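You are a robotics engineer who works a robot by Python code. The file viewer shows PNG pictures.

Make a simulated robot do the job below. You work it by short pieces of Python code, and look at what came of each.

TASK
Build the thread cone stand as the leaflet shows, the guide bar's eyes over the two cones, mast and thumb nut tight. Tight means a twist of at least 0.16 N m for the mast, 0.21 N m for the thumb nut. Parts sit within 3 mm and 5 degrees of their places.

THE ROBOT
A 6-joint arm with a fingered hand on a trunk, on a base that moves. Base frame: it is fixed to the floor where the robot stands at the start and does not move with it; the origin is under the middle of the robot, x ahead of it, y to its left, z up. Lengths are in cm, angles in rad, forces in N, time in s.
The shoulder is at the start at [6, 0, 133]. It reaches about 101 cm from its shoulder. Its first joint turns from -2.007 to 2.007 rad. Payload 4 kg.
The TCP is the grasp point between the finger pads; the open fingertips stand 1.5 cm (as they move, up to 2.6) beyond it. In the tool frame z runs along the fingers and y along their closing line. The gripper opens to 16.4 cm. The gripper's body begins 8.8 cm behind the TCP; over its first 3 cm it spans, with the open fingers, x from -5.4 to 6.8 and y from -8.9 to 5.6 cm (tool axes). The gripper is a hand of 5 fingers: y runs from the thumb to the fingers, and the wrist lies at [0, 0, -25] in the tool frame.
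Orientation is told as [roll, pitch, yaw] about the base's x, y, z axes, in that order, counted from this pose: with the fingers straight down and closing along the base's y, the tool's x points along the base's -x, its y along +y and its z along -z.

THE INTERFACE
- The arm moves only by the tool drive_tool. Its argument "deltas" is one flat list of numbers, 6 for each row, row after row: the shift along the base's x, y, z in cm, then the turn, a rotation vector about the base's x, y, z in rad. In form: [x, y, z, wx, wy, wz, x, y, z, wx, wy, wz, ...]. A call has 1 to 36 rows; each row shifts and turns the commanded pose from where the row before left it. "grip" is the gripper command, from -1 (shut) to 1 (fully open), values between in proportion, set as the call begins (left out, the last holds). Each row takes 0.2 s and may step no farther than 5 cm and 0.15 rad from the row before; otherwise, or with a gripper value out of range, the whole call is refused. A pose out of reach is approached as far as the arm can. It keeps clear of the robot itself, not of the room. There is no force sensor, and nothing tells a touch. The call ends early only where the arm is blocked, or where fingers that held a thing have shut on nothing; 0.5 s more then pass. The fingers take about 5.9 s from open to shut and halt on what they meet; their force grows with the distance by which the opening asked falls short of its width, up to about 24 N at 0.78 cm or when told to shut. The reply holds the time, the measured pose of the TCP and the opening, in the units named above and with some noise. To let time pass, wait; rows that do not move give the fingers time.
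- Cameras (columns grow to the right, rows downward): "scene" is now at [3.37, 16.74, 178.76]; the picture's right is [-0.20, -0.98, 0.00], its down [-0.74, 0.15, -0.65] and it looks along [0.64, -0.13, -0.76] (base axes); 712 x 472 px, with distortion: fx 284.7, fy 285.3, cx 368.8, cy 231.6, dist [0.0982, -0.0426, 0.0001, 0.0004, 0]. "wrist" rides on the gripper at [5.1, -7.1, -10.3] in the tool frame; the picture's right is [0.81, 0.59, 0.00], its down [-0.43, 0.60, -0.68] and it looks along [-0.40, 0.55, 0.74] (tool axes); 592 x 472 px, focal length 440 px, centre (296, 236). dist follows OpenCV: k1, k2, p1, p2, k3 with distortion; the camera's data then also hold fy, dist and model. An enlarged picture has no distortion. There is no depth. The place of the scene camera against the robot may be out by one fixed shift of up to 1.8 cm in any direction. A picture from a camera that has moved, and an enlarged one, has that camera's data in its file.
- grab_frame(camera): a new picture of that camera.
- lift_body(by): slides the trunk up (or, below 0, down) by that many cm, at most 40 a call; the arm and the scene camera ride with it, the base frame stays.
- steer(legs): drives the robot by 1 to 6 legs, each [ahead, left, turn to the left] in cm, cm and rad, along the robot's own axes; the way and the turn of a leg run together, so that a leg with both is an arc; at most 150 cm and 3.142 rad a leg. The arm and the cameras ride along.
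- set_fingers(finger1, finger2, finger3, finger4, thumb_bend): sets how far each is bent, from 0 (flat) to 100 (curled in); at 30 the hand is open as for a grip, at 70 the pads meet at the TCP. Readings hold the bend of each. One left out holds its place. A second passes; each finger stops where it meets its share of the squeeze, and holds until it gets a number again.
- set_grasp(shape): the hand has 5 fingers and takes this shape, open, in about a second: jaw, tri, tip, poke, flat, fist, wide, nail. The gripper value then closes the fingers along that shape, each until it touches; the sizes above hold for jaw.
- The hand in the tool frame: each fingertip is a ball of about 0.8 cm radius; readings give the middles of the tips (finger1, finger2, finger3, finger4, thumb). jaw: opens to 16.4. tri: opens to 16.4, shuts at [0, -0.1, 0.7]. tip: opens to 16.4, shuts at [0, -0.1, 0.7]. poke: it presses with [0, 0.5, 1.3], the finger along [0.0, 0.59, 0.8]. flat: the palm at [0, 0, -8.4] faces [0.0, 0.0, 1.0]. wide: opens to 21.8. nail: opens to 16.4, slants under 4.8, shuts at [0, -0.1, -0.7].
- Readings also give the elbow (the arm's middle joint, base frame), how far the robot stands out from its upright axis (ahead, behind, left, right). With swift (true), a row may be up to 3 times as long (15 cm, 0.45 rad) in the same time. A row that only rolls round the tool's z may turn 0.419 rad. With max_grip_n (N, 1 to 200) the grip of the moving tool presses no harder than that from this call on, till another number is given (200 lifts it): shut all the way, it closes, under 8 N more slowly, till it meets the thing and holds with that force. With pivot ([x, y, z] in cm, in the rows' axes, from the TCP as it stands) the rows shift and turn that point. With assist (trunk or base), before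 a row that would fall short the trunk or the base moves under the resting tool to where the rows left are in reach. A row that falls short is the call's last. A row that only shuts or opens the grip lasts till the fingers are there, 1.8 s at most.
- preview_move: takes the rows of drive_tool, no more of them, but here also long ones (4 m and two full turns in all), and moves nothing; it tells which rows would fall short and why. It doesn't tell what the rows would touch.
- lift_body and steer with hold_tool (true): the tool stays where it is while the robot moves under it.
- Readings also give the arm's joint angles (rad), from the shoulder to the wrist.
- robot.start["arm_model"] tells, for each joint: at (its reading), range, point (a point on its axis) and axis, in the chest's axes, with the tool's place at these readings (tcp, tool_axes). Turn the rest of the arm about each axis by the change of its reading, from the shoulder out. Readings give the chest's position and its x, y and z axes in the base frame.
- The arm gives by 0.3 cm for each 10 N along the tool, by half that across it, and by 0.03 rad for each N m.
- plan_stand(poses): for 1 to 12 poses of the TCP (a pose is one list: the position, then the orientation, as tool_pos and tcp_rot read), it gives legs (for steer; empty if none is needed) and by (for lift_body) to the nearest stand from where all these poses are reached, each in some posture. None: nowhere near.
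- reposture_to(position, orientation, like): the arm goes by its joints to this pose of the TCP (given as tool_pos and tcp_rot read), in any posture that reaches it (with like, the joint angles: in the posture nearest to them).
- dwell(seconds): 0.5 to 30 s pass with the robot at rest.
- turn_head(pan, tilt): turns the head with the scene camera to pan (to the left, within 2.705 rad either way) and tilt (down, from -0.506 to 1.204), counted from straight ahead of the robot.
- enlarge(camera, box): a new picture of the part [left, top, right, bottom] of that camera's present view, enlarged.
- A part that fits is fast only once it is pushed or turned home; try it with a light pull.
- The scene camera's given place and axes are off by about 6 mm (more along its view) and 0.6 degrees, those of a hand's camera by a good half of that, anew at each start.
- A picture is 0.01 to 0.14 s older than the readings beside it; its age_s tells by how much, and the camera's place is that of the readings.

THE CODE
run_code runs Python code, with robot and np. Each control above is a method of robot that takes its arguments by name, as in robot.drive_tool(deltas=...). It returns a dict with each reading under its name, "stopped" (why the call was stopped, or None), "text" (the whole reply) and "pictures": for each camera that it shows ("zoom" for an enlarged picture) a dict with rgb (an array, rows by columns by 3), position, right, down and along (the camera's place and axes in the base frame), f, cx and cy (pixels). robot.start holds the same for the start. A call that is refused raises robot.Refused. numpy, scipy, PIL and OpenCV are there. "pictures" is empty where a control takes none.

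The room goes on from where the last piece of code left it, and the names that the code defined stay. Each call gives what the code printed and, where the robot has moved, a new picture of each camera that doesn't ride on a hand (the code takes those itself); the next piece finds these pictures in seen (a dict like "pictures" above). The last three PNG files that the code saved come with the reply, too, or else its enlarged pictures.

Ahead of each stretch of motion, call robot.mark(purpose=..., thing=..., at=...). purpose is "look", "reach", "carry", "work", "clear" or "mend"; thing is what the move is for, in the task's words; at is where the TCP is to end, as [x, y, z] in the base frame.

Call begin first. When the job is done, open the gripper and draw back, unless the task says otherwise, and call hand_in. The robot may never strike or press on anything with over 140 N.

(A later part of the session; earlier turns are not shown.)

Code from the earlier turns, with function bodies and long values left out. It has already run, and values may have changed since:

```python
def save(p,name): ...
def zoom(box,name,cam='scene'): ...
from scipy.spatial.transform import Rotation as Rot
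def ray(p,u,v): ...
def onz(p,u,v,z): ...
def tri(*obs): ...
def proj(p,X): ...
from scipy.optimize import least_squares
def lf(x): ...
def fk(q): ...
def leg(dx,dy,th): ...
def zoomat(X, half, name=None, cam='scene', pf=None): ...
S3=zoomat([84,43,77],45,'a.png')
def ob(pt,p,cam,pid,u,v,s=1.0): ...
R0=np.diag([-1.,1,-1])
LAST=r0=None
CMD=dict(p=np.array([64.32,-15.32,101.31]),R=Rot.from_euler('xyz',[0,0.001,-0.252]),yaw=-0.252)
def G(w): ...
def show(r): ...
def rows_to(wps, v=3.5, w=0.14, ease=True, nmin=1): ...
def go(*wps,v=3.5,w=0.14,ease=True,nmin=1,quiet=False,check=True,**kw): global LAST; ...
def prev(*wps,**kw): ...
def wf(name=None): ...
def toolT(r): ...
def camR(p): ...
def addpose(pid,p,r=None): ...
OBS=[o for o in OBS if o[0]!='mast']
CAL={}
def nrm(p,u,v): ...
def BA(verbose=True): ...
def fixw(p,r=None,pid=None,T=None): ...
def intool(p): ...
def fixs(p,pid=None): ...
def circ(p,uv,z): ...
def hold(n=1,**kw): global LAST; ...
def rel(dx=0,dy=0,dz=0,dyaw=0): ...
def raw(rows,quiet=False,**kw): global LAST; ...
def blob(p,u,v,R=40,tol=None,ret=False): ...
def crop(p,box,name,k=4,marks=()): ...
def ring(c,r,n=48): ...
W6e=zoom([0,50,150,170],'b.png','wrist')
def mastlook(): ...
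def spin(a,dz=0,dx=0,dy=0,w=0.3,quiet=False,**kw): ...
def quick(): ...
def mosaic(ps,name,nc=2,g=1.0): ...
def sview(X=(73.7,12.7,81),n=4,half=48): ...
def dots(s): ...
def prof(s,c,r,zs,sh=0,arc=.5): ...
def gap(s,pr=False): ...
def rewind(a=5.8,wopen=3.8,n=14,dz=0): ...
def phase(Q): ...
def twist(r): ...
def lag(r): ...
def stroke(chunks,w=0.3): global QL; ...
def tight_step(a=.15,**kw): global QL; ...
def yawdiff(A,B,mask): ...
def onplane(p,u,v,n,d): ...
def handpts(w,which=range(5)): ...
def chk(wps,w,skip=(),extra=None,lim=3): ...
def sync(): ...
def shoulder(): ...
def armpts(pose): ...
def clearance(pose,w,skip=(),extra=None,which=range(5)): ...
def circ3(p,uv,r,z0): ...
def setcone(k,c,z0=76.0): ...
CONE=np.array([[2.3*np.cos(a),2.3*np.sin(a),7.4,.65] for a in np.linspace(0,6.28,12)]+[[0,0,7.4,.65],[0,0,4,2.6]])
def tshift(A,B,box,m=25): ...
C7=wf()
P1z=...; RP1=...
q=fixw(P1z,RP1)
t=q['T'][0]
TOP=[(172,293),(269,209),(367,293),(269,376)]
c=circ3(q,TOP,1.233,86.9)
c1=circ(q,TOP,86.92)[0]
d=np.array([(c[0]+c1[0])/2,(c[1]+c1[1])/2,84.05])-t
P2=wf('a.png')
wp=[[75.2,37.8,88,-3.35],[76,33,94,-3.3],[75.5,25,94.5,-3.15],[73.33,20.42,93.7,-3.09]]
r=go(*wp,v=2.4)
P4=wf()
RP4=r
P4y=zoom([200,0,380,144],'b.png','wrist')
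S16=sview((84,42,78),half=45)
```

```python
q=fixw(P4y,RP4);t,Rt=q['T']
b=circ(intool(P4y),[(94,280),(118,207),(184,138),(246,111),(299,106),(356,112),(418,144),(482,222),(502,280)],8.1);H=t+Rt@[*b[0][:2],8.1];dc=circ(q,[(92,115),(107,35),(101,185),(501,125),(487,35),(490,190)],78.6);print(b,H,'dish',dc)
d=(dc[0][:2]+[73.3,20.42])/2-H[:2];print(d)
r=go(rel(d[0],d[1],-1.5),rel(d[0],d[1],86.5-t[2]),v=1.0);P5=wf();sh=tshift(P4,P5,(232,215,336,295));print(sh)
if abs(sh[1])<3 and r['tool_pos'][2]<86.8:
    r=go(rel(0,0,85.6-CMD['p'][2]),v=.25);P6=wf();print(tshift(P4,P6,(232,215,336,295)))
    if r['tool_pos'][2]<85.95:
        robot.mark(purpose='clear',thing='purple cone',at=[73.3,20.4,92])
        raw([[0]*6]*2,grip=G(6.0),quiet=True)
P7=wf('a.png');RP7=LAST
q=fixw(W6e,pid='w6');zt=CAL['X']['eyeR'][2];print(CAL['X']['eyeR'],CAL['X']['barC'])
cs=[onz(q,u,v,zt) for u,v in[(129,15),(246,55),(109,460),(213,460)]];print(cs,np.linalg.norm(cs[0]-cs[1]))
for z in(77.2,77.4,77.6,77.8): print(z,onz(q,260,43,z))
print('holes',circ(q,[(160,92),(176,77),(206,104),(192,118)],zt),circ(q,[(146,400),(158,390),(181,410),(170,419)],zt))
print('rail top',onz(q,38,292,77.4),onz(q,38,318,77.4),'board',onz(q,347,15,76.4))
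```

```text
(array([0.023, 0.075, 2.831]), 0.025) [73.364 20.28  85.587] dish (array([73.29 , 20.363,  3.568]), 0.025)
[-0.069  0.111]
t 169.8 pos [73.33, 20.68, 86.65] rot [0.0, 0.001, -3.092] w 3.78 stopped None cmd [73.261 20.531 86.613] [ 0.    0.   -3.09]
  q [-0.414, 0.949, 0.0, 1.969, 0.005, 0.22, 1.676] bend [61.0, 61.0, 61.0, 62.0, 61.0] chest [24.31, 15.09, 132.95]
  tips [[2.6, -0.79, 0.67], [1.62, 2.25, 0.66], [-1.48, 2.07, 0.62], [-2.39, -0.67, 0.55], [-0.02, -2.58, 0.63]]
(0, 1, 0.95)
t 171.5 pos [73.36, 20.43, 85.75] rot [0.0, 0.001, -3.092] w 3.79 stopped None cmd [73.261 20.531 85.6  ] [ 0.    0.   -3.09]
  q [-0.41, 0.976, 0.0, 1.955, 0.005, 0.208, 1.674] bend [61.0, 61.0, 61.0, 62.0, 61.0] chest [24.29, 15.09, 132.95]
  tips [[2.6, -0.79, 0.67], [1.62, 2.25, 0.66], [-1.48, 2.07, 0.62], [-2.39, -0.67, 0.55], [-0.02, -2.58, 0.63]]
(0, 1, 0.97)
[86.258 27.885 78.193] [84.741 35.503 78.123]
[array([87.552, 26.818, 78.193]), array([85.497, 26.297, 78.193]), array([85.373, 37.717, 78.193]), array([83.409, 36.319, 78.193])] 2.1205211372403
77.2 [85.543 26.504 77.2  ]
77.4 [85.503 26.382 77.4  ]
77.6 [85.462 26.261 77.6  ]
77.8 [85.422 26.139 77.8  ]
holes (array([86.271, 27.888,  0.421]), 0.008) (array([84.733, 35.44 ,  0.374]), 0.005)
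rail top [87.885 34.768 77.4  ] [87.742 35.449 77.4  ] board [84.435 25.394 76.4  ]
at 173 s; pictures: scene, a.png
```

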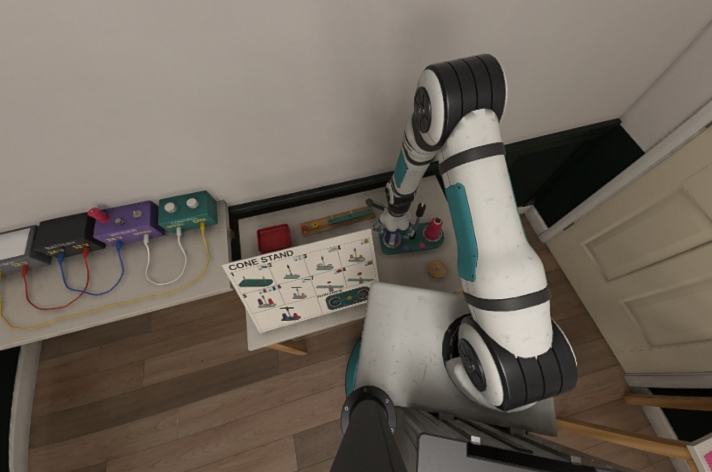

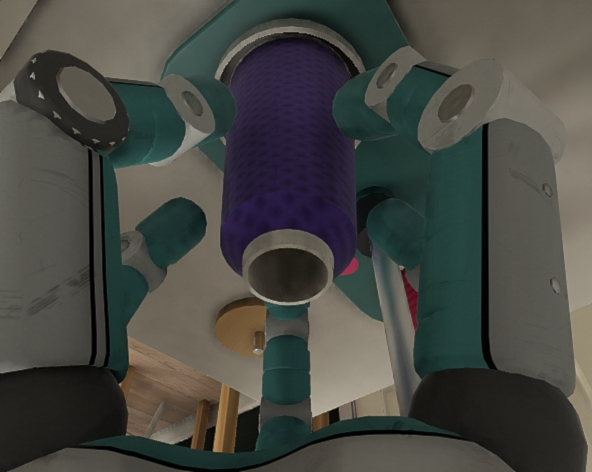

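```python
setcone('coneP',(73.3,20.42),77.65)
BC=np.array([84.737,35.47,78.15]);bd=np.array([np.cos(np.radians(101.2)),np.sin(np.radians(101.2)),0]);GB=BC+2.8*bd;print(GB)
wp=[[73.35,20.5,90,-3.09],[76,23,93.5,-2.95],[82.5,31.5,94,-2.2]]
c=chk(wp,6.0,skip=['aL','conePb','conePc'])
if c>.7:
    robot.mark(purpose='reach',thing='guide bar',at=[float(GB[0]),float(GB[1]),78.4])
    r=go(*wp,v=3)
    LAST=r=robot.set_grasp(shape='tri');show(r);B0=wf();RB0=r
    S17=sview((74,12.7,85));save(S17,'c.png');save(B0,'a.png');print(dots(S17))
```

```text
[84.193 38.217 78.15 ]
{'mast': (2.45, [74.3, 21.4, 92.2]), 'knob': (1.59, [74.7, 21.7, 92.6]), 'spL': (2.65, [73.3, 20.5, 86.3]), 'conePd': (1.45, [73.3, 20.5, 86.3])}
t 175.4 pos [82.46, 31.44, 94.15] rot [0.001, -0.005, -2.198] w 5.93 stopped None cmd [82.5 31.5 94. ] [ 0.   0.  -2.2]
  q [-0.579, 0.92, 0.0, 1.651, -0.002, 0.572, 0.955] bend [55.0, 55.0, 55.0, 55.0, 56.0] chest [24.32, 15.18, 132.98]
  tips [[3.65, -1.22, 0.71], [2.27, 3.08, 0.67], [-2.17, 3.1, 0.7], [-3.63, -1.19, 0.66], [0.03, -3.75, 0.72]]
t 176.3 pos [82.47, 31.42, 94.14] rot [-0.002, -0.004, -2.202] w 15.89 stopped None cmd [82.5 31.5 94. ] [ 0.   0.  -2.2]
  q [-0.579, 0.92, 0.0, 1.653, 0.0, 0.571, 0.956] bend [5.0, 30.0, 30.0, 8.0, 32.0] chest [24.32, 15.17, 132.98]
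  tips [[10.95, -3.7, -0.79], [5.18, 7.19, 0.72], [-5.34, 7.13, 0.78], [-10.99, -3.57, -0.69], [-0.03, -8.9, 0.74]]
(array([-0.077,  0.062, -0.   ]), np.float64(-0.3256041778006417))
at 176 s; pictures: scene, c.png, a.png
```

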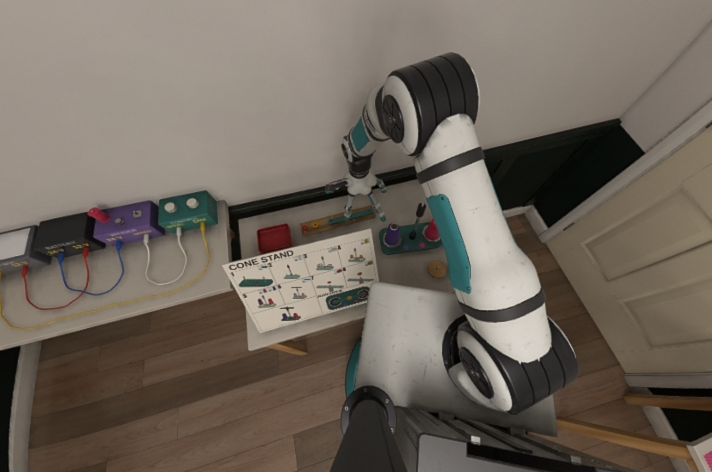

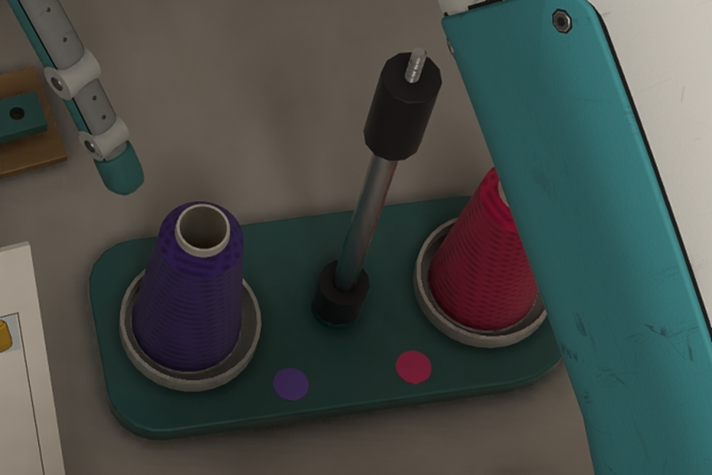

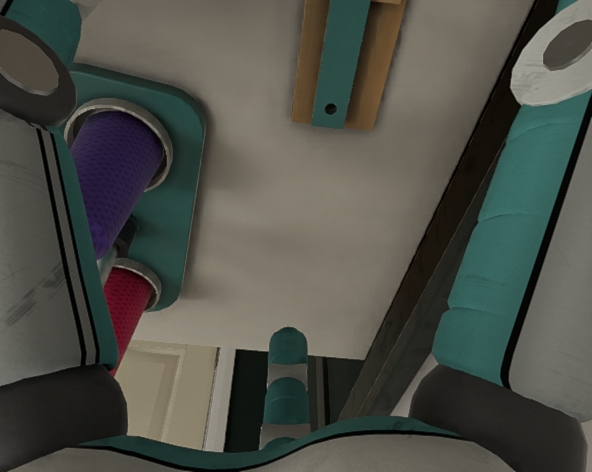

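```python
_handpts0=handpts;SHAPE='tri'
def handpts(w,which=range(5)):
    if SHAPE=='jaw': return _handpts0(w)
    P=list(_handpts0(w,[1,2,4]))
    for a in np.radians([-18,198]):
        for s in np.linspace(0,1,10):
            r,z=4.45+s*7.3,-8.5+s*7.8;P.append([r*np.cos(a),r*np.sin(a),z,1.3-.4*s])
    return np.array(P)
wp=[[83.8,36.8,90,-1.65],[GB[0],GB[1],82.0,-1.375]]
c=chk(wp,(16,6));prev(*wp)
if c>.7:
    r=go(*wp,v=1.2,w=.07,grip=G(3.8));B1=wf('a.png');RB1=r;B1z=zoom([150,40,430,264],'b.png','wrist')
```

```text
{}
8 rows every row is in reach
fingertips at the last pose, as now bent (base frame): [[78.5, 48.3, 82.9], [90.3, 44.7, 81.4], [92.3, 34.4, 81.4], [82.8, 26.7, 82.9], [75.5, 36.5, 81.4]]
t 180.0 pos [84.17, 38.21, 82.05] rot [-0.004, 0.001, -1.374] w 3.83 stopped None cmd [84.193 38.217 82.   ] [ 0.     0.    -1.375]
  q [-0.679, 1.274, 0.0, 1.312, 0.002, 0.557, 0.227] bend [0.0, 61.0, 61.0, 0.0, 60.0] chest [24.34, 15.21, 132.98]
  tips [[11.04, -3.58, -0.89], [1.55, 2.16, 0.72], [-1.58, 2.17, 0.67], [-11.27, -3.69, -1.1], [0.03, -2.68, 0.58]]
at 180 s; pictures: scene, a.png, b.png
```

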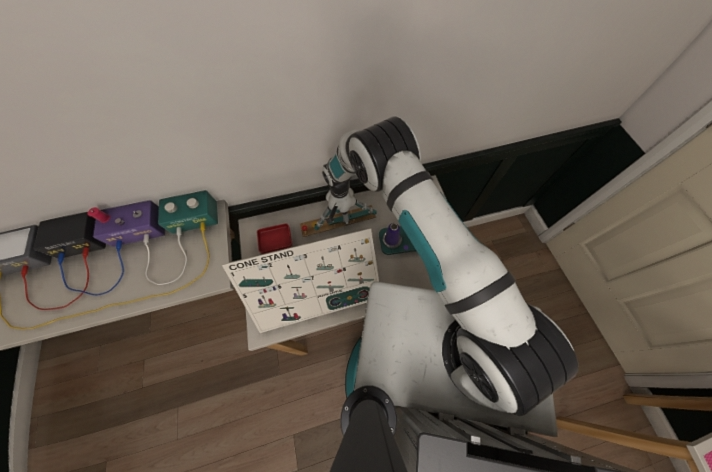

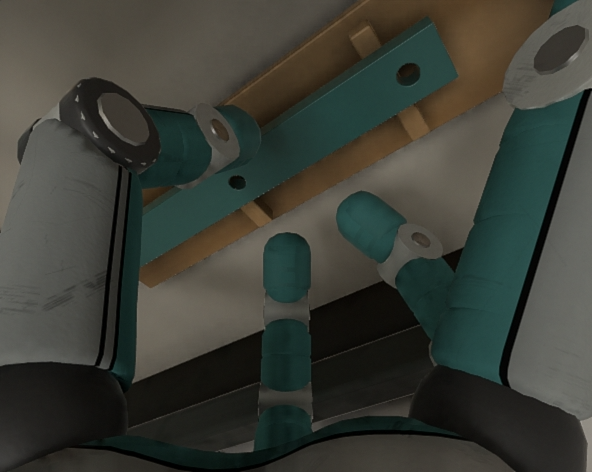

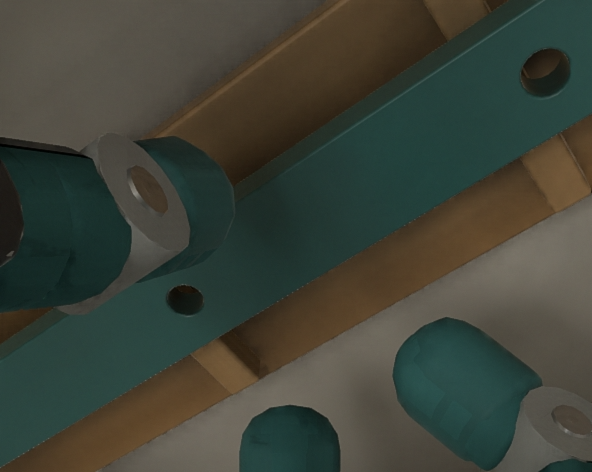

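```python
addpose('w20',B1,RB1);addpose('w21',B0,RB0)
ob('barC',B1z,'w','w20',184.5,300,1.2);ob('eyeL',B1z,'w','w20',545.5,72.5,1.2);ob('eyeL',S3,'s','s1',353,237);ob('eyeR',B0,'w','w21',*blob(B0,330,108,10),.6);BA(False)
q=fixw(B1,pid='w20');t,Rt=q['T'];print(t,{k:CAL['X'][k] for k in('barC','eyeL','eyeR')});zt=CAL['X']['barC'][2]
T=lambda X:(Rt.T@(X-t)).round(2)
print('holes in tool',T(CAL['X']['barC']),T(CAL['X']['eyeL']),T(CAL['X']['eyeR']))
B1e=zoom([330,0,480,150],'a.png','wrist');qe=fixw(B1e,pid='w20')
qz=fixw(B1z,pid='w20')
print('far edge',T(onz(qz,60,438,zt)),T(onz(qz,500,168,zt)),'near edge',T(onz(qz,260,187,zt)),T(onz(qz,480,38,zt)))
for z in(77.2,77.4,77.6): print(z,'bottom near edge',T(onz(qz,440,44,z)),'rail',T(onz(qz,193,353,z)),T(onz(qz,217,339,z)),T(onz(qz,521,157,z)))
```

```text
[84.072 38.217 81.988] {'barC': array([84.795, 35.549, 78.073]), 'eyeL': array([83.54 , 43.184, 77.572]), 'eyeR': array([86.296, 27.912, 78.143])}
holes in tool [-2.76  0.2   3.91] [4.97 0.47 4.42] [-10.55   0.18   3.83]
far edge [-7.48  1.43  3.9 ] [3.58 1.31 3.91] near edge [-0.06 -0.86  3.92] [ 4.39 -0.88  3.92]
77.2 bottom near edge [ 3.73 -0.84  4.79] rail [-4.01  1.8   4.78] [-3.34  1.81  4.78] [3.89 1.82 4.78]
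77.4 bottom near edge [ 3.75 -0.91  4.6 ] rail [-3.89  1.69  4.58] [-3.23  1.7   4.58] [3.91 1.71 4.58]
77.6 bottom near edge [ 3.78 -0.99  4.4 ] rail [-3.77  1.58  4.38] [-3.12  1.59  4.38] [3.93 1.6  4.38]
at 180 s; pictures: a.png
```

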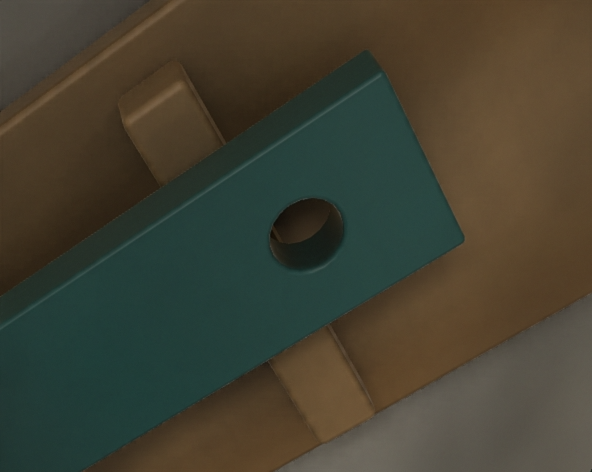

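```python
OBS[:]=[o for o in OBS if o[0]!='eyeL']
d=0.42*np.array([.981,.194]);dz=78.35-t[2]
r=go(rel(d[0],d[1],-1.6),rel(d[0],d[1],dz),v=1.0);B2=wf();RB2=r
r=raw([[0]*6]*3,grip=-1,max_grip_n=10);B3=wf();RB3=r;mosaic([B2,B3],'a.png')
```

```text
t 181.6 pos [84.67, 38.34, 78.24] rot [-0.004, 0.001, -1.376] w 3.83 stopped None cmd [84.605 38.298 78.362] [ 0.     0.    -1.375]
  q [-0.677, 1.379, 0.0, 1.208, 0.002, 0.557, 0.227] bend [0.0, 61.0, 61.0, 0.0, 60.0] chest [24.35, 15.21, 132.98]
  tips [[11.18, -3.56, -0.99], [1.55, 2.16, 0.72], [-1.58, 2.17, 0.67], [-11.27, -3.69, -1.1], [0.03, -2.68, 0.58]]
t 183.3 pos [84.67, 38.35, 78.25] rot [-0.004, 0.001, -1.376] w 2.24 stopped None cmd [84.605 38.298 78.362] [ 0.     0.    -1.375]
  q [-0.677, 1.379, 0.0, 1.208, 0.003, 0.555, 0.225] bend [16.0, 66.0, 66.0, 17.0, 64.0] chest [24.35, 15.21, 132.97]
  tips [[9.97, -3.29, -0.08], [0.87, 1.46, 0.6], [-0.9, 1.37, 0.57], [-10.01, -3.24, -0.02], [-0.09, -1.86, 0.55]]
at 183 s; pictures: scene, a.png
```

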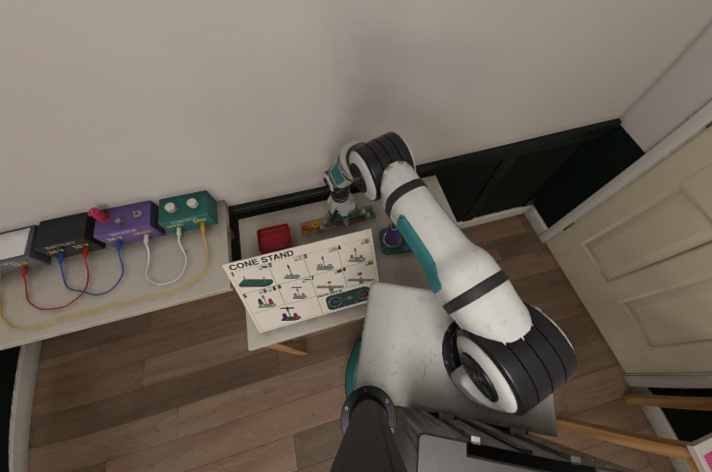

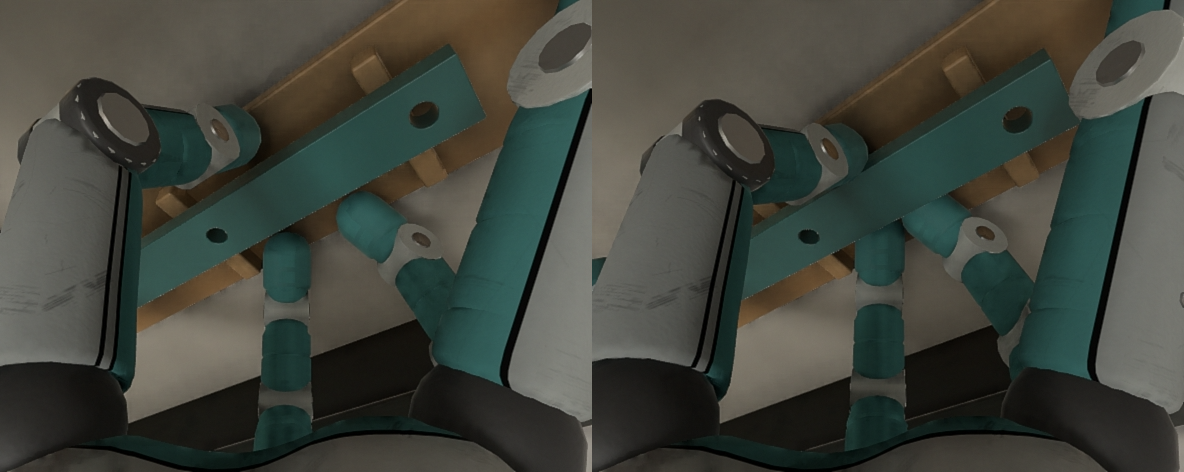

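```python
robot.mark(purpose='carry',thing='guide bar',at=[73.8,15.5,101.4])
B3h=zoom([167,197,267,277],'x.png','wrist');B3e=zoom([375,78,475,158],'x.png','wrist')
r=go(rel(dz=3.2),v=.8);B4=wf();s1=tshift(B3,B4,(198,226,236,248),12);s2=tshift(B3,B4,(395,90,455,140),12);print(s1,s2)
ST=np.array([73.68,12.70,102.45]);yw=-1.521;Rg=Rot.from_euler('z',yw).as_matrix()@R0;tg=ST-Rg@[-2.76,-.25,0]
BAR=np.array([[x,-.25,.55,1.0] for x in np.linspace(-11.5,6,15)])
wp=[[83.5,34,97,-1.42],[79,23,105.2,-1.49],[tg[0],tg[1],104.6,yw]]
c=chk(wp,2.2,extra=BAR)
if max(abs(s1[0]),abs(s1[1]))<6 and c>.4:
    r=go(*wp,v=3)
B5=wf();RB5=r;mosaic([B4,B5],'a.png');B5h=zoom([167,187,267,267],'b.png','wrist');B5e=zoom([375,78,475,158],'x.png','wrist');mosaic([B3h,B3e,B5h,B5e],'b.png')
```

```text
t 184.8 pos [84.57, 38.29, 81.56] rot [-0.004, 0.001, -1.376] w 2.14 stopped None cmd [84.605 38.298 81.562] [ 0.     0.    -1.375]
  q [-0.675, 1.295, 0.0, 1.281, 0.003, 0.565, 0.223] bend [17.0, 66.0, 66.0, 23.0, 64.0] chest [24.35, 15.21, 132.97]
  tips [[9.97, -3.29, -0.08], [0.87, 1.46, 0.6], [-0.98, 1.39, 0.59], [-9.38, -3.03, 0.32], [-0.09, -1.86, 0.55]]
(-1, -3, 0.97) (0, 4, 0.93)
{'knob': (2.65, [73.8, 15.5, 104.6]), 'mstud': (0.65, [73.8, 15.5, 104.6])}
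t 188.2 pos [73.99, 15.47, 104.65] rot [0.001, 0.003, -1.516] w 2.14 stopped None cmd [ 73.792  15.469 104.6  ] [ 0.     0.    -1.521]
  q [-0.295, 0.48, 0.0, 2.121, 0.007, 0.538, -0.021] bend [17.0, 66.0, 66.0, 23.0, 64.0] chest [24.17, 15.12, 132.9]
  tips [[9.97, -3.29, -0.08], [1.0, 1.26, 0.62], [-1.02, 1.28, 0.69], [-9.41, -3.04, 0.42], [0.01, -1.99, 0.7]]
at 188 s; pictures: scene, a.png, x.png, b.png
```

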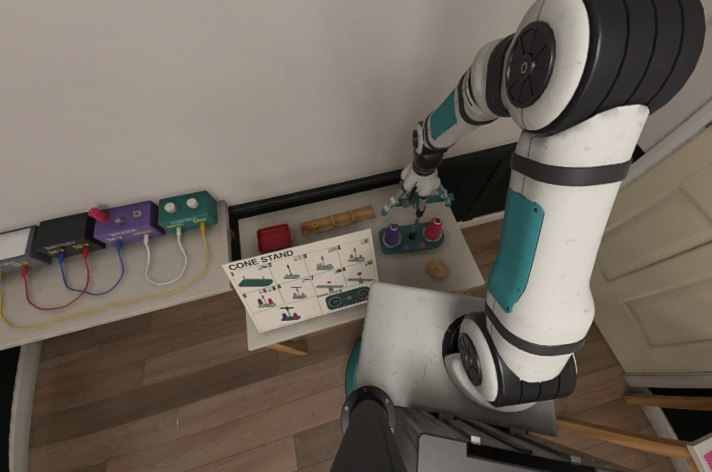

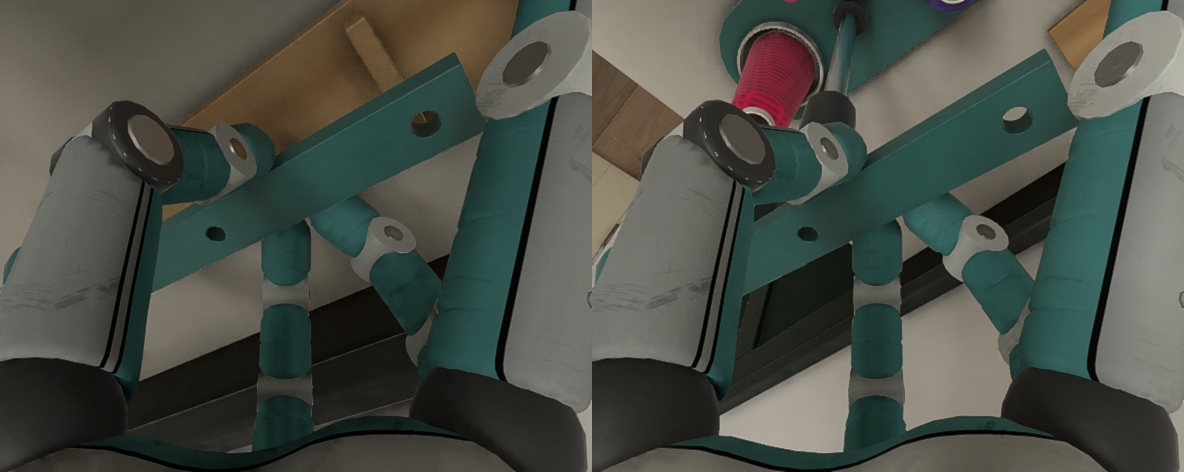

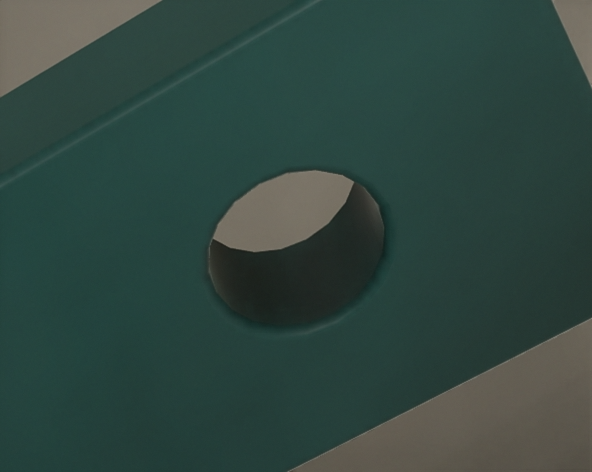

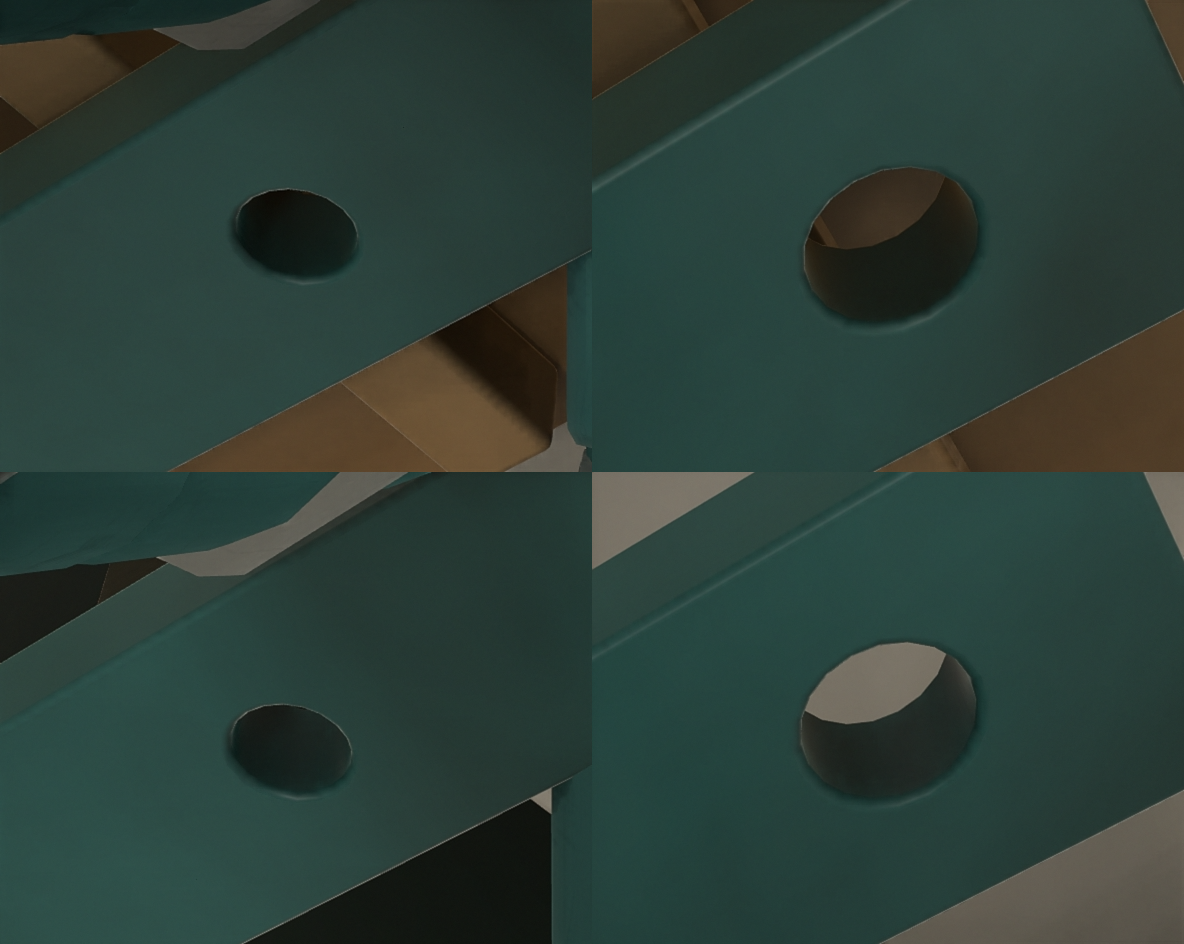

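```python
for z in(0,.15,.3,.45):
    a=onz(intool(B3h),296,234,z);b=onz(intool(B3e),299.5,245.5,z);c=onz(intool(B5h),291,278,z);d=onz(intool(B5e),296.5,249,z);print(z,a,b,np.linalg.norm(a-b).round(3),c,d,np.linalg.norm(c-d).round(3))
def lineN(p,a,b):
    n=np.cross(ray(intool(p),*a)[1],ray(intool(p),*b)[1]);return n/np.linalg.norm(n)
def dirn(h,e,far,near):
    n1=np.cross(ray(intool(h),*far[0])[1],ray(intool(e),*far[1])[1]);n2=np.cross(ray(intool(h),*near[0])[1],ray(intool(e),*near[1])[1]);d=np.cross(n1,n2);return d/np.linalg.norm(d)*np.sign(d[0])
print(dirn(B3h,B3e,[(170,470),(591,310)],[(0,153),(161,0)]),dirn(B5h,B5e,[(244,470),(591,318)],[(0,190),(163,0)]))
B5m=zoom([185,0,335,140],'a.png','wrist');S18=sview((73.7,13,102),half=45);save(S18,'b.png')
```

```text
0 [-2.634 -0.372  0.   ] [ 4.931 -0.251  0.   ] 7.565 [-2.577 -0.475  0.   ] [ 4.912 -0.243  0.   ] 7.493
0.15 [-2.744 -0.282  0.15 ] [ 4.924 -0.159  0.15 ] 7.669 [-2.687 -0.386  0.15 ] [ 4.905 -0.151  0.15 ] 7.595
0.3 [-2.855 -0.192  0.3  ] [ 4.916 -0.068  0.3  ] 7.772 [-2.797 -0.298  0.3  ] [ 4.897 -0.059  0.3  ] 7.698
0.45 [-2.965 -0.102  0.45 ] [4.909 0.024 0.45 ] 7.876 [-2.907 -0.209  0.45 ] [4.89  0.032 0.45 ] 7.8
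[ 1.     0.003 -0.022] [ 0.999  0.01  -0.039]
at 188 s; pictures: a.png, b.png
```

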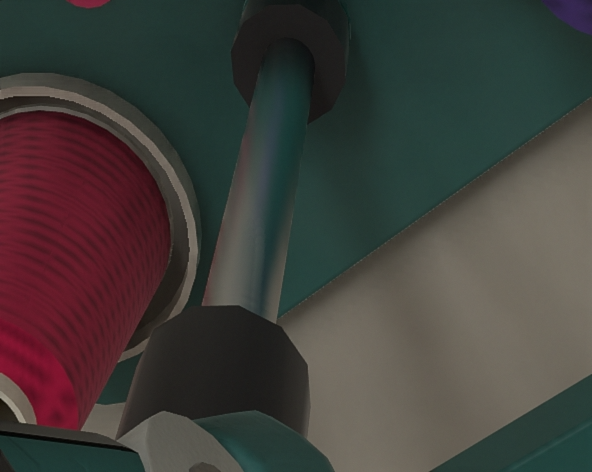

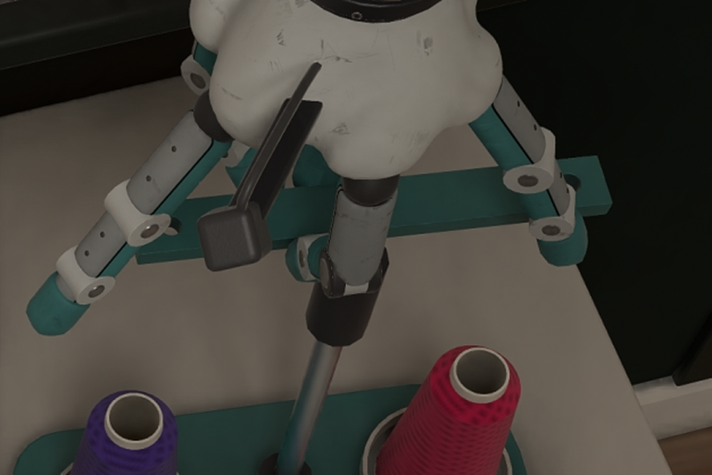

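```python
q=fixw(B5m,RB5);t,Rt=q['T'];print(t)
KB=[(153,337),(166,320),(197,307),(239,306),(280,324),(305,358)]
for z in(95.3,95.5,95.7):
    P=np.array([onz(q,u,v,z)[:2] for u,v in KB[1:]]);s=least_squares(lambda x:np.linalg.norm(P-x,axis=1)-1.28,ST[:2]);print(z,s.x,s.fun,circ(q,KB[1:],z))
print('foot',circ(q,[(231,52),(234,83),(331,108),(346,82),(346,51)],80.23))
H=t+Rt@[-2.87,-.24,.40];print('hole',H)
qs=fixs(S18);print('scene knob bottom',circ(qs,[(306,318),(309,332),(320,342),(336,346),(352,342),(364,330)],95.5))
zb=H[2];print('bar end',onz(qs,598,155,zb-.15),onz(qs,612,204,zb-.15),onz(qs,137,254,zb+.15))
crop(S18,(480,130,640,280),'a.png',5,[(proj(qs,np.array([t+Rt@[-2.87-9.2,y,.55] for y in(-1.45,.75)])),(255,255,0))])
```

```text
[ 73.988  15.457 104.633]
95.3 [73.92 12.54] [ 0.011 -0.014 -0.005  0.016 -0.007] (array([73.924, 12.535,  1.285]), 0.017)
95.5 [73.859 12.607] [ 0.007 -0.014 -0.002  0.017 -0.011] (array([73.853, 12.613,  1.273]), 0.017)
95.7 [73.798 12.673] [ 0.004 -0.013  0.     0.018 -0.014] (array([73.782, 12.692,  1.26 ]), 0.017)
foot (array([73.838, 12.592,  1.305]), 0.013)
hole [ 73.909  12.58  104.224]
scene knob bottom (array([73.577, 12.797,  1.217]), 0.028)
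bar end [ 75.1     3.742 104.074] [ 72.885   3.713 104.074] [ 72.293  21.941 104.374]
at 188 s; pictures: a.png
```

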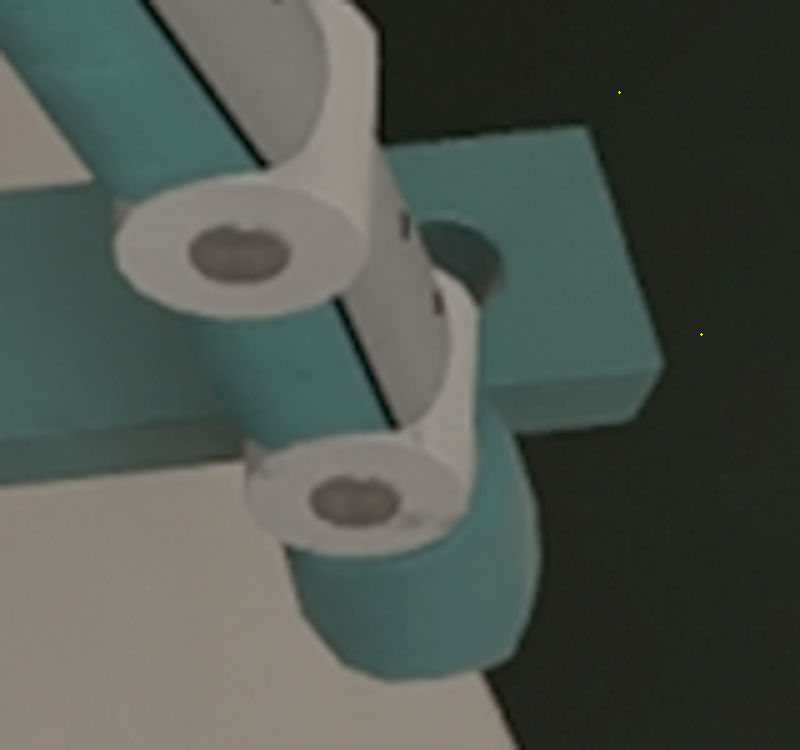

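```python
r=go(rel(-.08,0,-.5),rel(-.08,0,-1.55),v=.35)
B6=wf();RB6=r;print(tshift(B5,B6,(198,223,236,245),12),tshift(B5,B6,(395,90,455,140),12));B6h=zoom([167,187,267,267],'x.png','wrist');mosaic([B6,B6h],'a.png')
```

```text
t 189.7 pos [73.76, 15.39, 103.21] rot [0.0, 0.001, -1.515] w 2.25 stopped None cmd [ 73.712  15.469 103.05 ] [ 0.     0.    -1.521]
  q [-0.295, 0.515, 0.0, 2.121, 0.002, 0.504, -0.016] bend [17.0, 66.0, 66.0, 23.0, 64.0] chest [24.17, 15.14, 132.91]
  tips [[9.97, -3.29, -0.08], [0.95, 1.37, 0.62], [-1.02, 1.28, 0.69], [-9.41, -3.04, 0.42], [0.01, -1.99, 0.7]]
(-1, 5, 0.96) (-3, -6, 0.9)
at 190 s; pictures: scene, x.png, a.png
```

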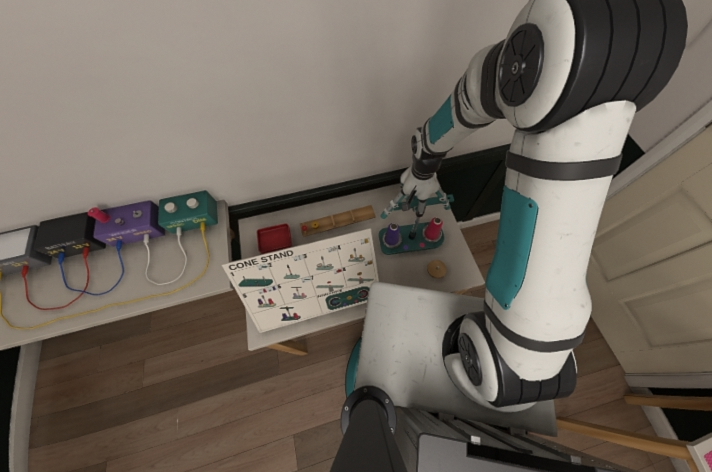

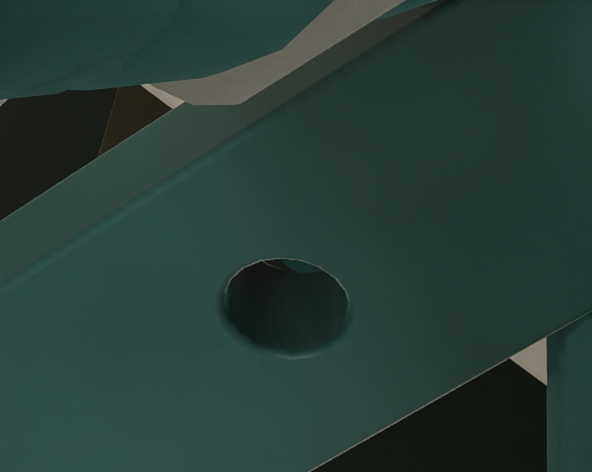

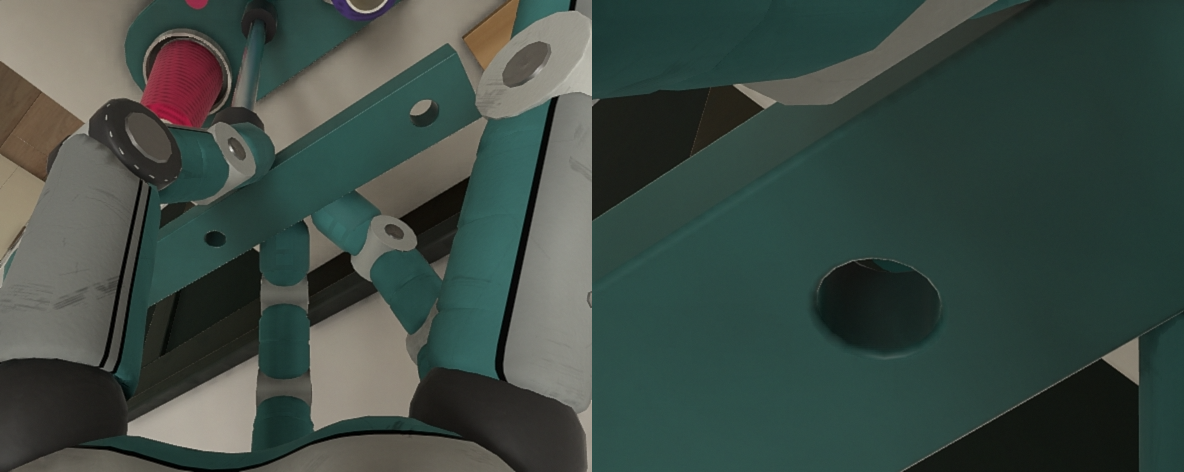

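```python
def wview(box,n=3):
    ps=[robot.enlarge(camera='wrist',box=box)['pictures']['zoom'] for i in range(n)];p=dict(ps[0]);p['rgb']=np.mean([np.array(q['rgb'],float) for q in ps],0);return p
B6m=wview([185,0,335,140]);B6e=wview([360,30,500,160]);B6h=wview([140,175,290,310]);B6k=wview([195,220,235,255],6)
mosaic([B6m,B6e,B6h,B6k],'a.png',g=.6);S19=sview((73.7,13,102),half=45);crop(S19,(100,100,660,400),'b.png',2)
```

```text
at 190 s; pictures: a.png, b.png
```

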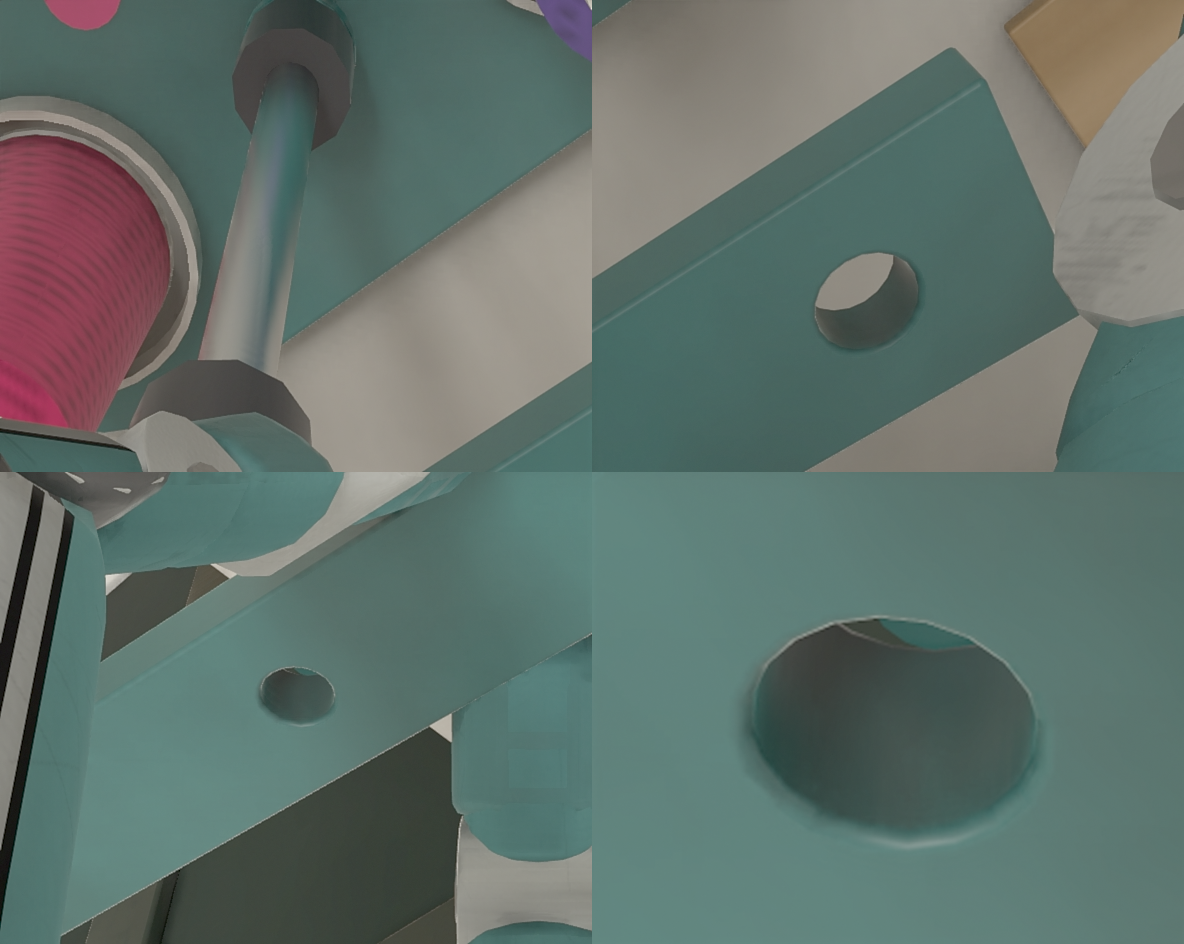

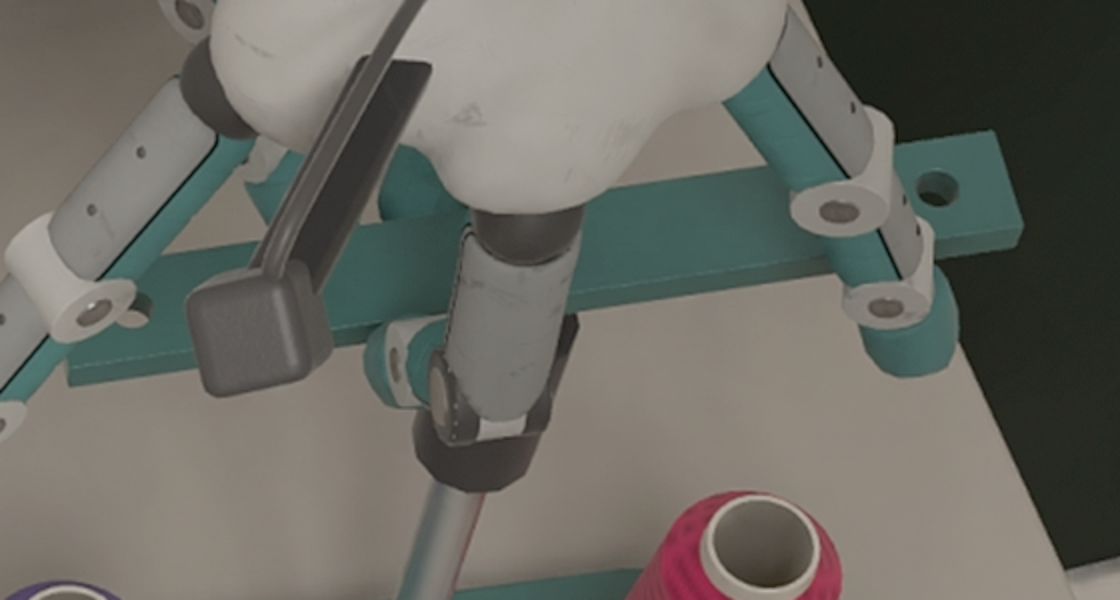

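```python
def barfit(F,pr=True):
    # F: list of (picture, kind, points); bar frame: origin centre hole top, z down
    def loc(x,p,u,v,z):
        R=Rot.from_rotvec(x[3:6]).as_matrix();o,d=ray(intool(p),u,v);o=R.T@(o-x[:3]);d=R.T@d;return o+d*(z-o[2])/d[2]
    def f(x):
        th,hw,rc,re=x[6:10];out=[]
        for p,k,pts in F:
            for u,v in pts:
                P=loc(x,p,u,v,th if k[-1]=='b' else 0)
                out.append({'c':np.hypot(*P[:2])-rc,'e':np.hypot(P[0]-7.78,P[1])-re,'f':P[1]-hw,'n':P[1]+hw}[k[0]])
        return np.r_[out,(x[6:10]-[.8,1.1,.36,.42])*.02]
    s=least_squares(f,[-2.8,-.2,.3,0,0,0,.8,1.1,.36,.42])
    if pr: print(s.x,'rms',s.fun.std().round(4))
    return s.x,lambda p,u,v,z:loc(s.x,p,u,v,z)
x6,loc6=barfit([(B6k,'ct',[(163,235),(175,190),(205,165),(245,151),(288,144),(335,150),(380,166),(418,195),(443,235),(444,270),(425,320),(375,355),(310,364),(240,345),(185,300)]),(B6k,'cb',[(246,152),(275,167),(310,176),(345,178),(383,173)]),
(B6e,'et',[(223,312),(232,283),(257,260),(285,252),(310,260),(326,285),(320,318),(295,342),(262,350),(235,339)]),(B6e,'eb',[(225,305),(245,310),(270,303),(292,285),(302,262)]),(B6e,'ft',[(215,470),(487,315)]),(B6e,'nb',[(0,279),(355,49)]),(B6h,'ft',[(62,464),(450,243),(591,163)]),(B6h,'nb',[(102,189),(236,104)])])
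Rb=Rot.from_rotvec(x6[3:6]).as_matrix();hb=x6[:3]+Rb@[0,0,x6[6]];print('hole bottom in tool',hb)
print([loc6(B6k,u,v,x6[6]) for u,v in[(288,147),(305,165),(330,176)]])
q=fixw(B6m,RB6);t,Rt=q['T'];print(t,t+Rt@hb)
KB=[(139,406),(159,375),(193,360),(239,360),(283,380),(308,416)]
for z in(95.3,95.5,95.7):
    c=circ(q,KB,z);print(z,c,Rt.T@(np.r_[c[0][:2],z+6.9]-t))
c=circ(q,[(232,78),(236,110),(334,136),(350,110),(351,78),(245,49),(270,31),(300,29),(331,47)],80.23);print('foot',c)
qs=fixs(S19);print('scene knob bottom',circ(qs,[(100+u/2,100+v/2) for u,v in[(414,430),(419,458),(442,482),(477,492),(510,485),(528,468)]],95.5))
eR=t+Rt@(x6[:3]+Rb@[-7.78,0,0]);print(eR,onz(qs,100+937/2,100+188/2,eR[2]))
```

```text
[-2.806 -0.275  0.084 -0.016 -0.056  0.018  0.739  1.087  0.362  0.401] rms 0.0057
hole bottom in tool [-2.847 -0.264  0.822]
[array([-0.261,  0.117,  0.739]), array([-0.266,  0.19 ,  0.739]), array([-0.238,  0.259,  0.739])]
[ 73.768  15.401 103.213] [ 73.661  12.544 102.389]
95.3 (array([73.832, 12.486,  1.267]), 0.017) [-2.915 -0.096  1.011]
95.5 (array([73.754, 12.571,  1.253]), 0.017) [-2.826 -0.169  0.811]
95.7 (array([73.677, 12.655,  1.24 ]), 0.017) [-2.737 -0.242  0.611]
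foot (array([73.806, 12.503,  1.29 ]), 0.033)
scene knob bottom (array([73.608, 12.709,  1.249]), 0.008)
[ 73.932   4.822 103.559] [ 73.8     5.056 103.559]
at 190 s; pictures: none, as the robot has not moved
```

```python
r=raw([[.09,-.025,.1,0,0,0],[.085,-.025,0,0,0,0],[0,0,-.25,0,0,0],[0,0,-.25,0,0,0]])
B7=wf();RB7=r;print(tshift(B5,B7,(198,223,236,245),12),tshift(B5,B7,(395,90,455,140),14));B7h=wview([167,187,267,267]);mosaic([B7,B7h],'a.png',g=.7)
```

```text
t 190.8 pos [74.1, 15.5, 102.7] rot [0.0, 0.002, -1.515] w 2.25 stopped None cmd [ 73.887  15.419 102.65 ] [ 0.     0.    -1.521]
  q [-0.293, 0.529, 0.0, 2.112, 0.005, 0.499, -0.019] bend [17.0, 66.0, 66.0, 23.0, 64.0] chest [24.2, 15.14, 132.9]
  tips [[9.97, -3.29, -0.08], [0.99, 1.32, 0.62], [-1.02, 1.28, 0.69], [-9.41, -3.04, 0.42], [0.01, -1.99, 0.7]]
(11, 6, 0.34) (0, 0, 0.98)
at 191 s; pictures: scene, a.png
```

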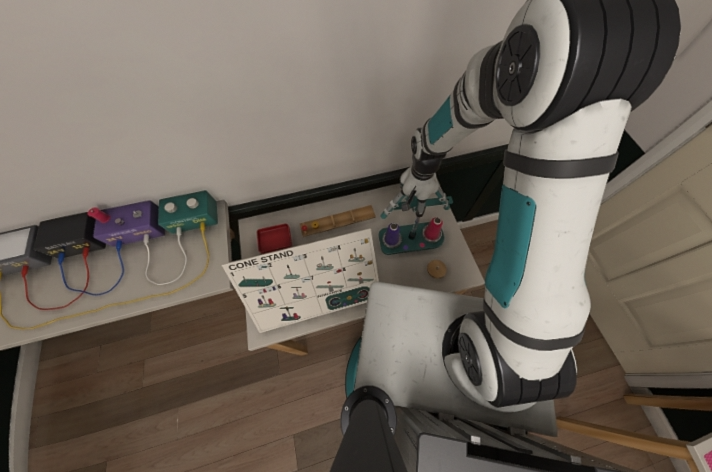

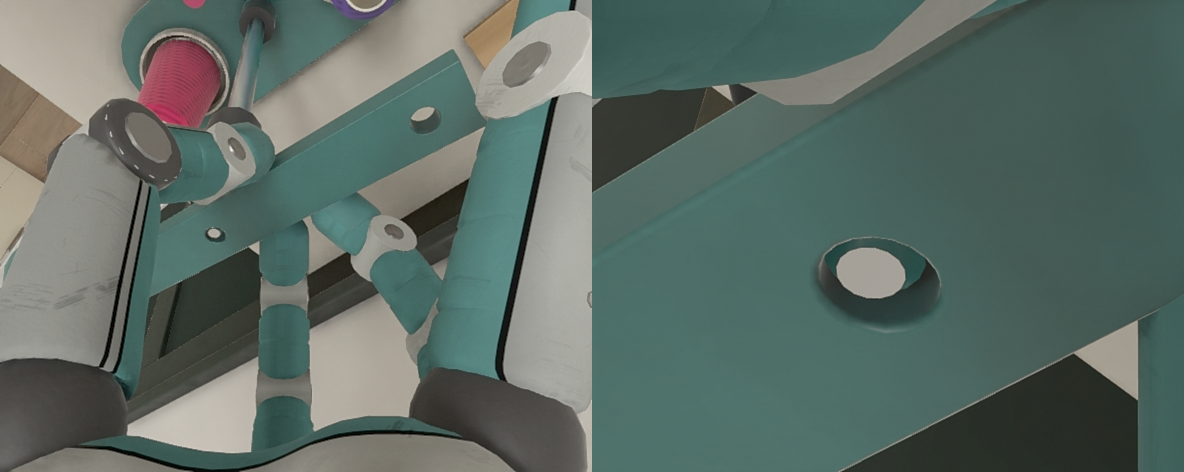

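```python
r=go(rel(-.06,0,-1.3),v=.35)
B8=wf();RB8=r;print(tshift(B5,B8,(395,90,455,140),14));B8h=wview([140,175,290,310]);B8e=wview([360,30,500,160]);B8c=wview([110,0,420,150]);mosaic([B8,B8h,B8e,B8c],'a.png',g=.7);S20=sview((73.7,13,92),half=52);save(S20,'b.png');print(dots(S20))
```

```text
t 192.0 pos [73.93, 15.4, 101.42] rot [0.0, 0.002, -1.515] w 2.23 stopped None cmd [ 73.827  15.419 101.35 ] [ 0.     0.    -1.521]
  q [-0.295, 0.559, 0.0, 2.108, 0.005, 0.473, -0.019] bend [17.0, 66.0, 66.0, 23.0, 64.0] chest [24.18, 15.13, 132.91]
  tips [[9.97, -3.29, -0.08], [0.99, 1.32, 0.62], [-1.13, 1.31, 0.67], [-9.41, -3.04, 0.42], [0.01, -1.99, 0.7]]
(0, 0, 0.96)
(array([-0.103,  0.055, -0.   ]), np.float64(-0.3448127929479792))
at 192 s; pictures: scene, a.png, b.png
```

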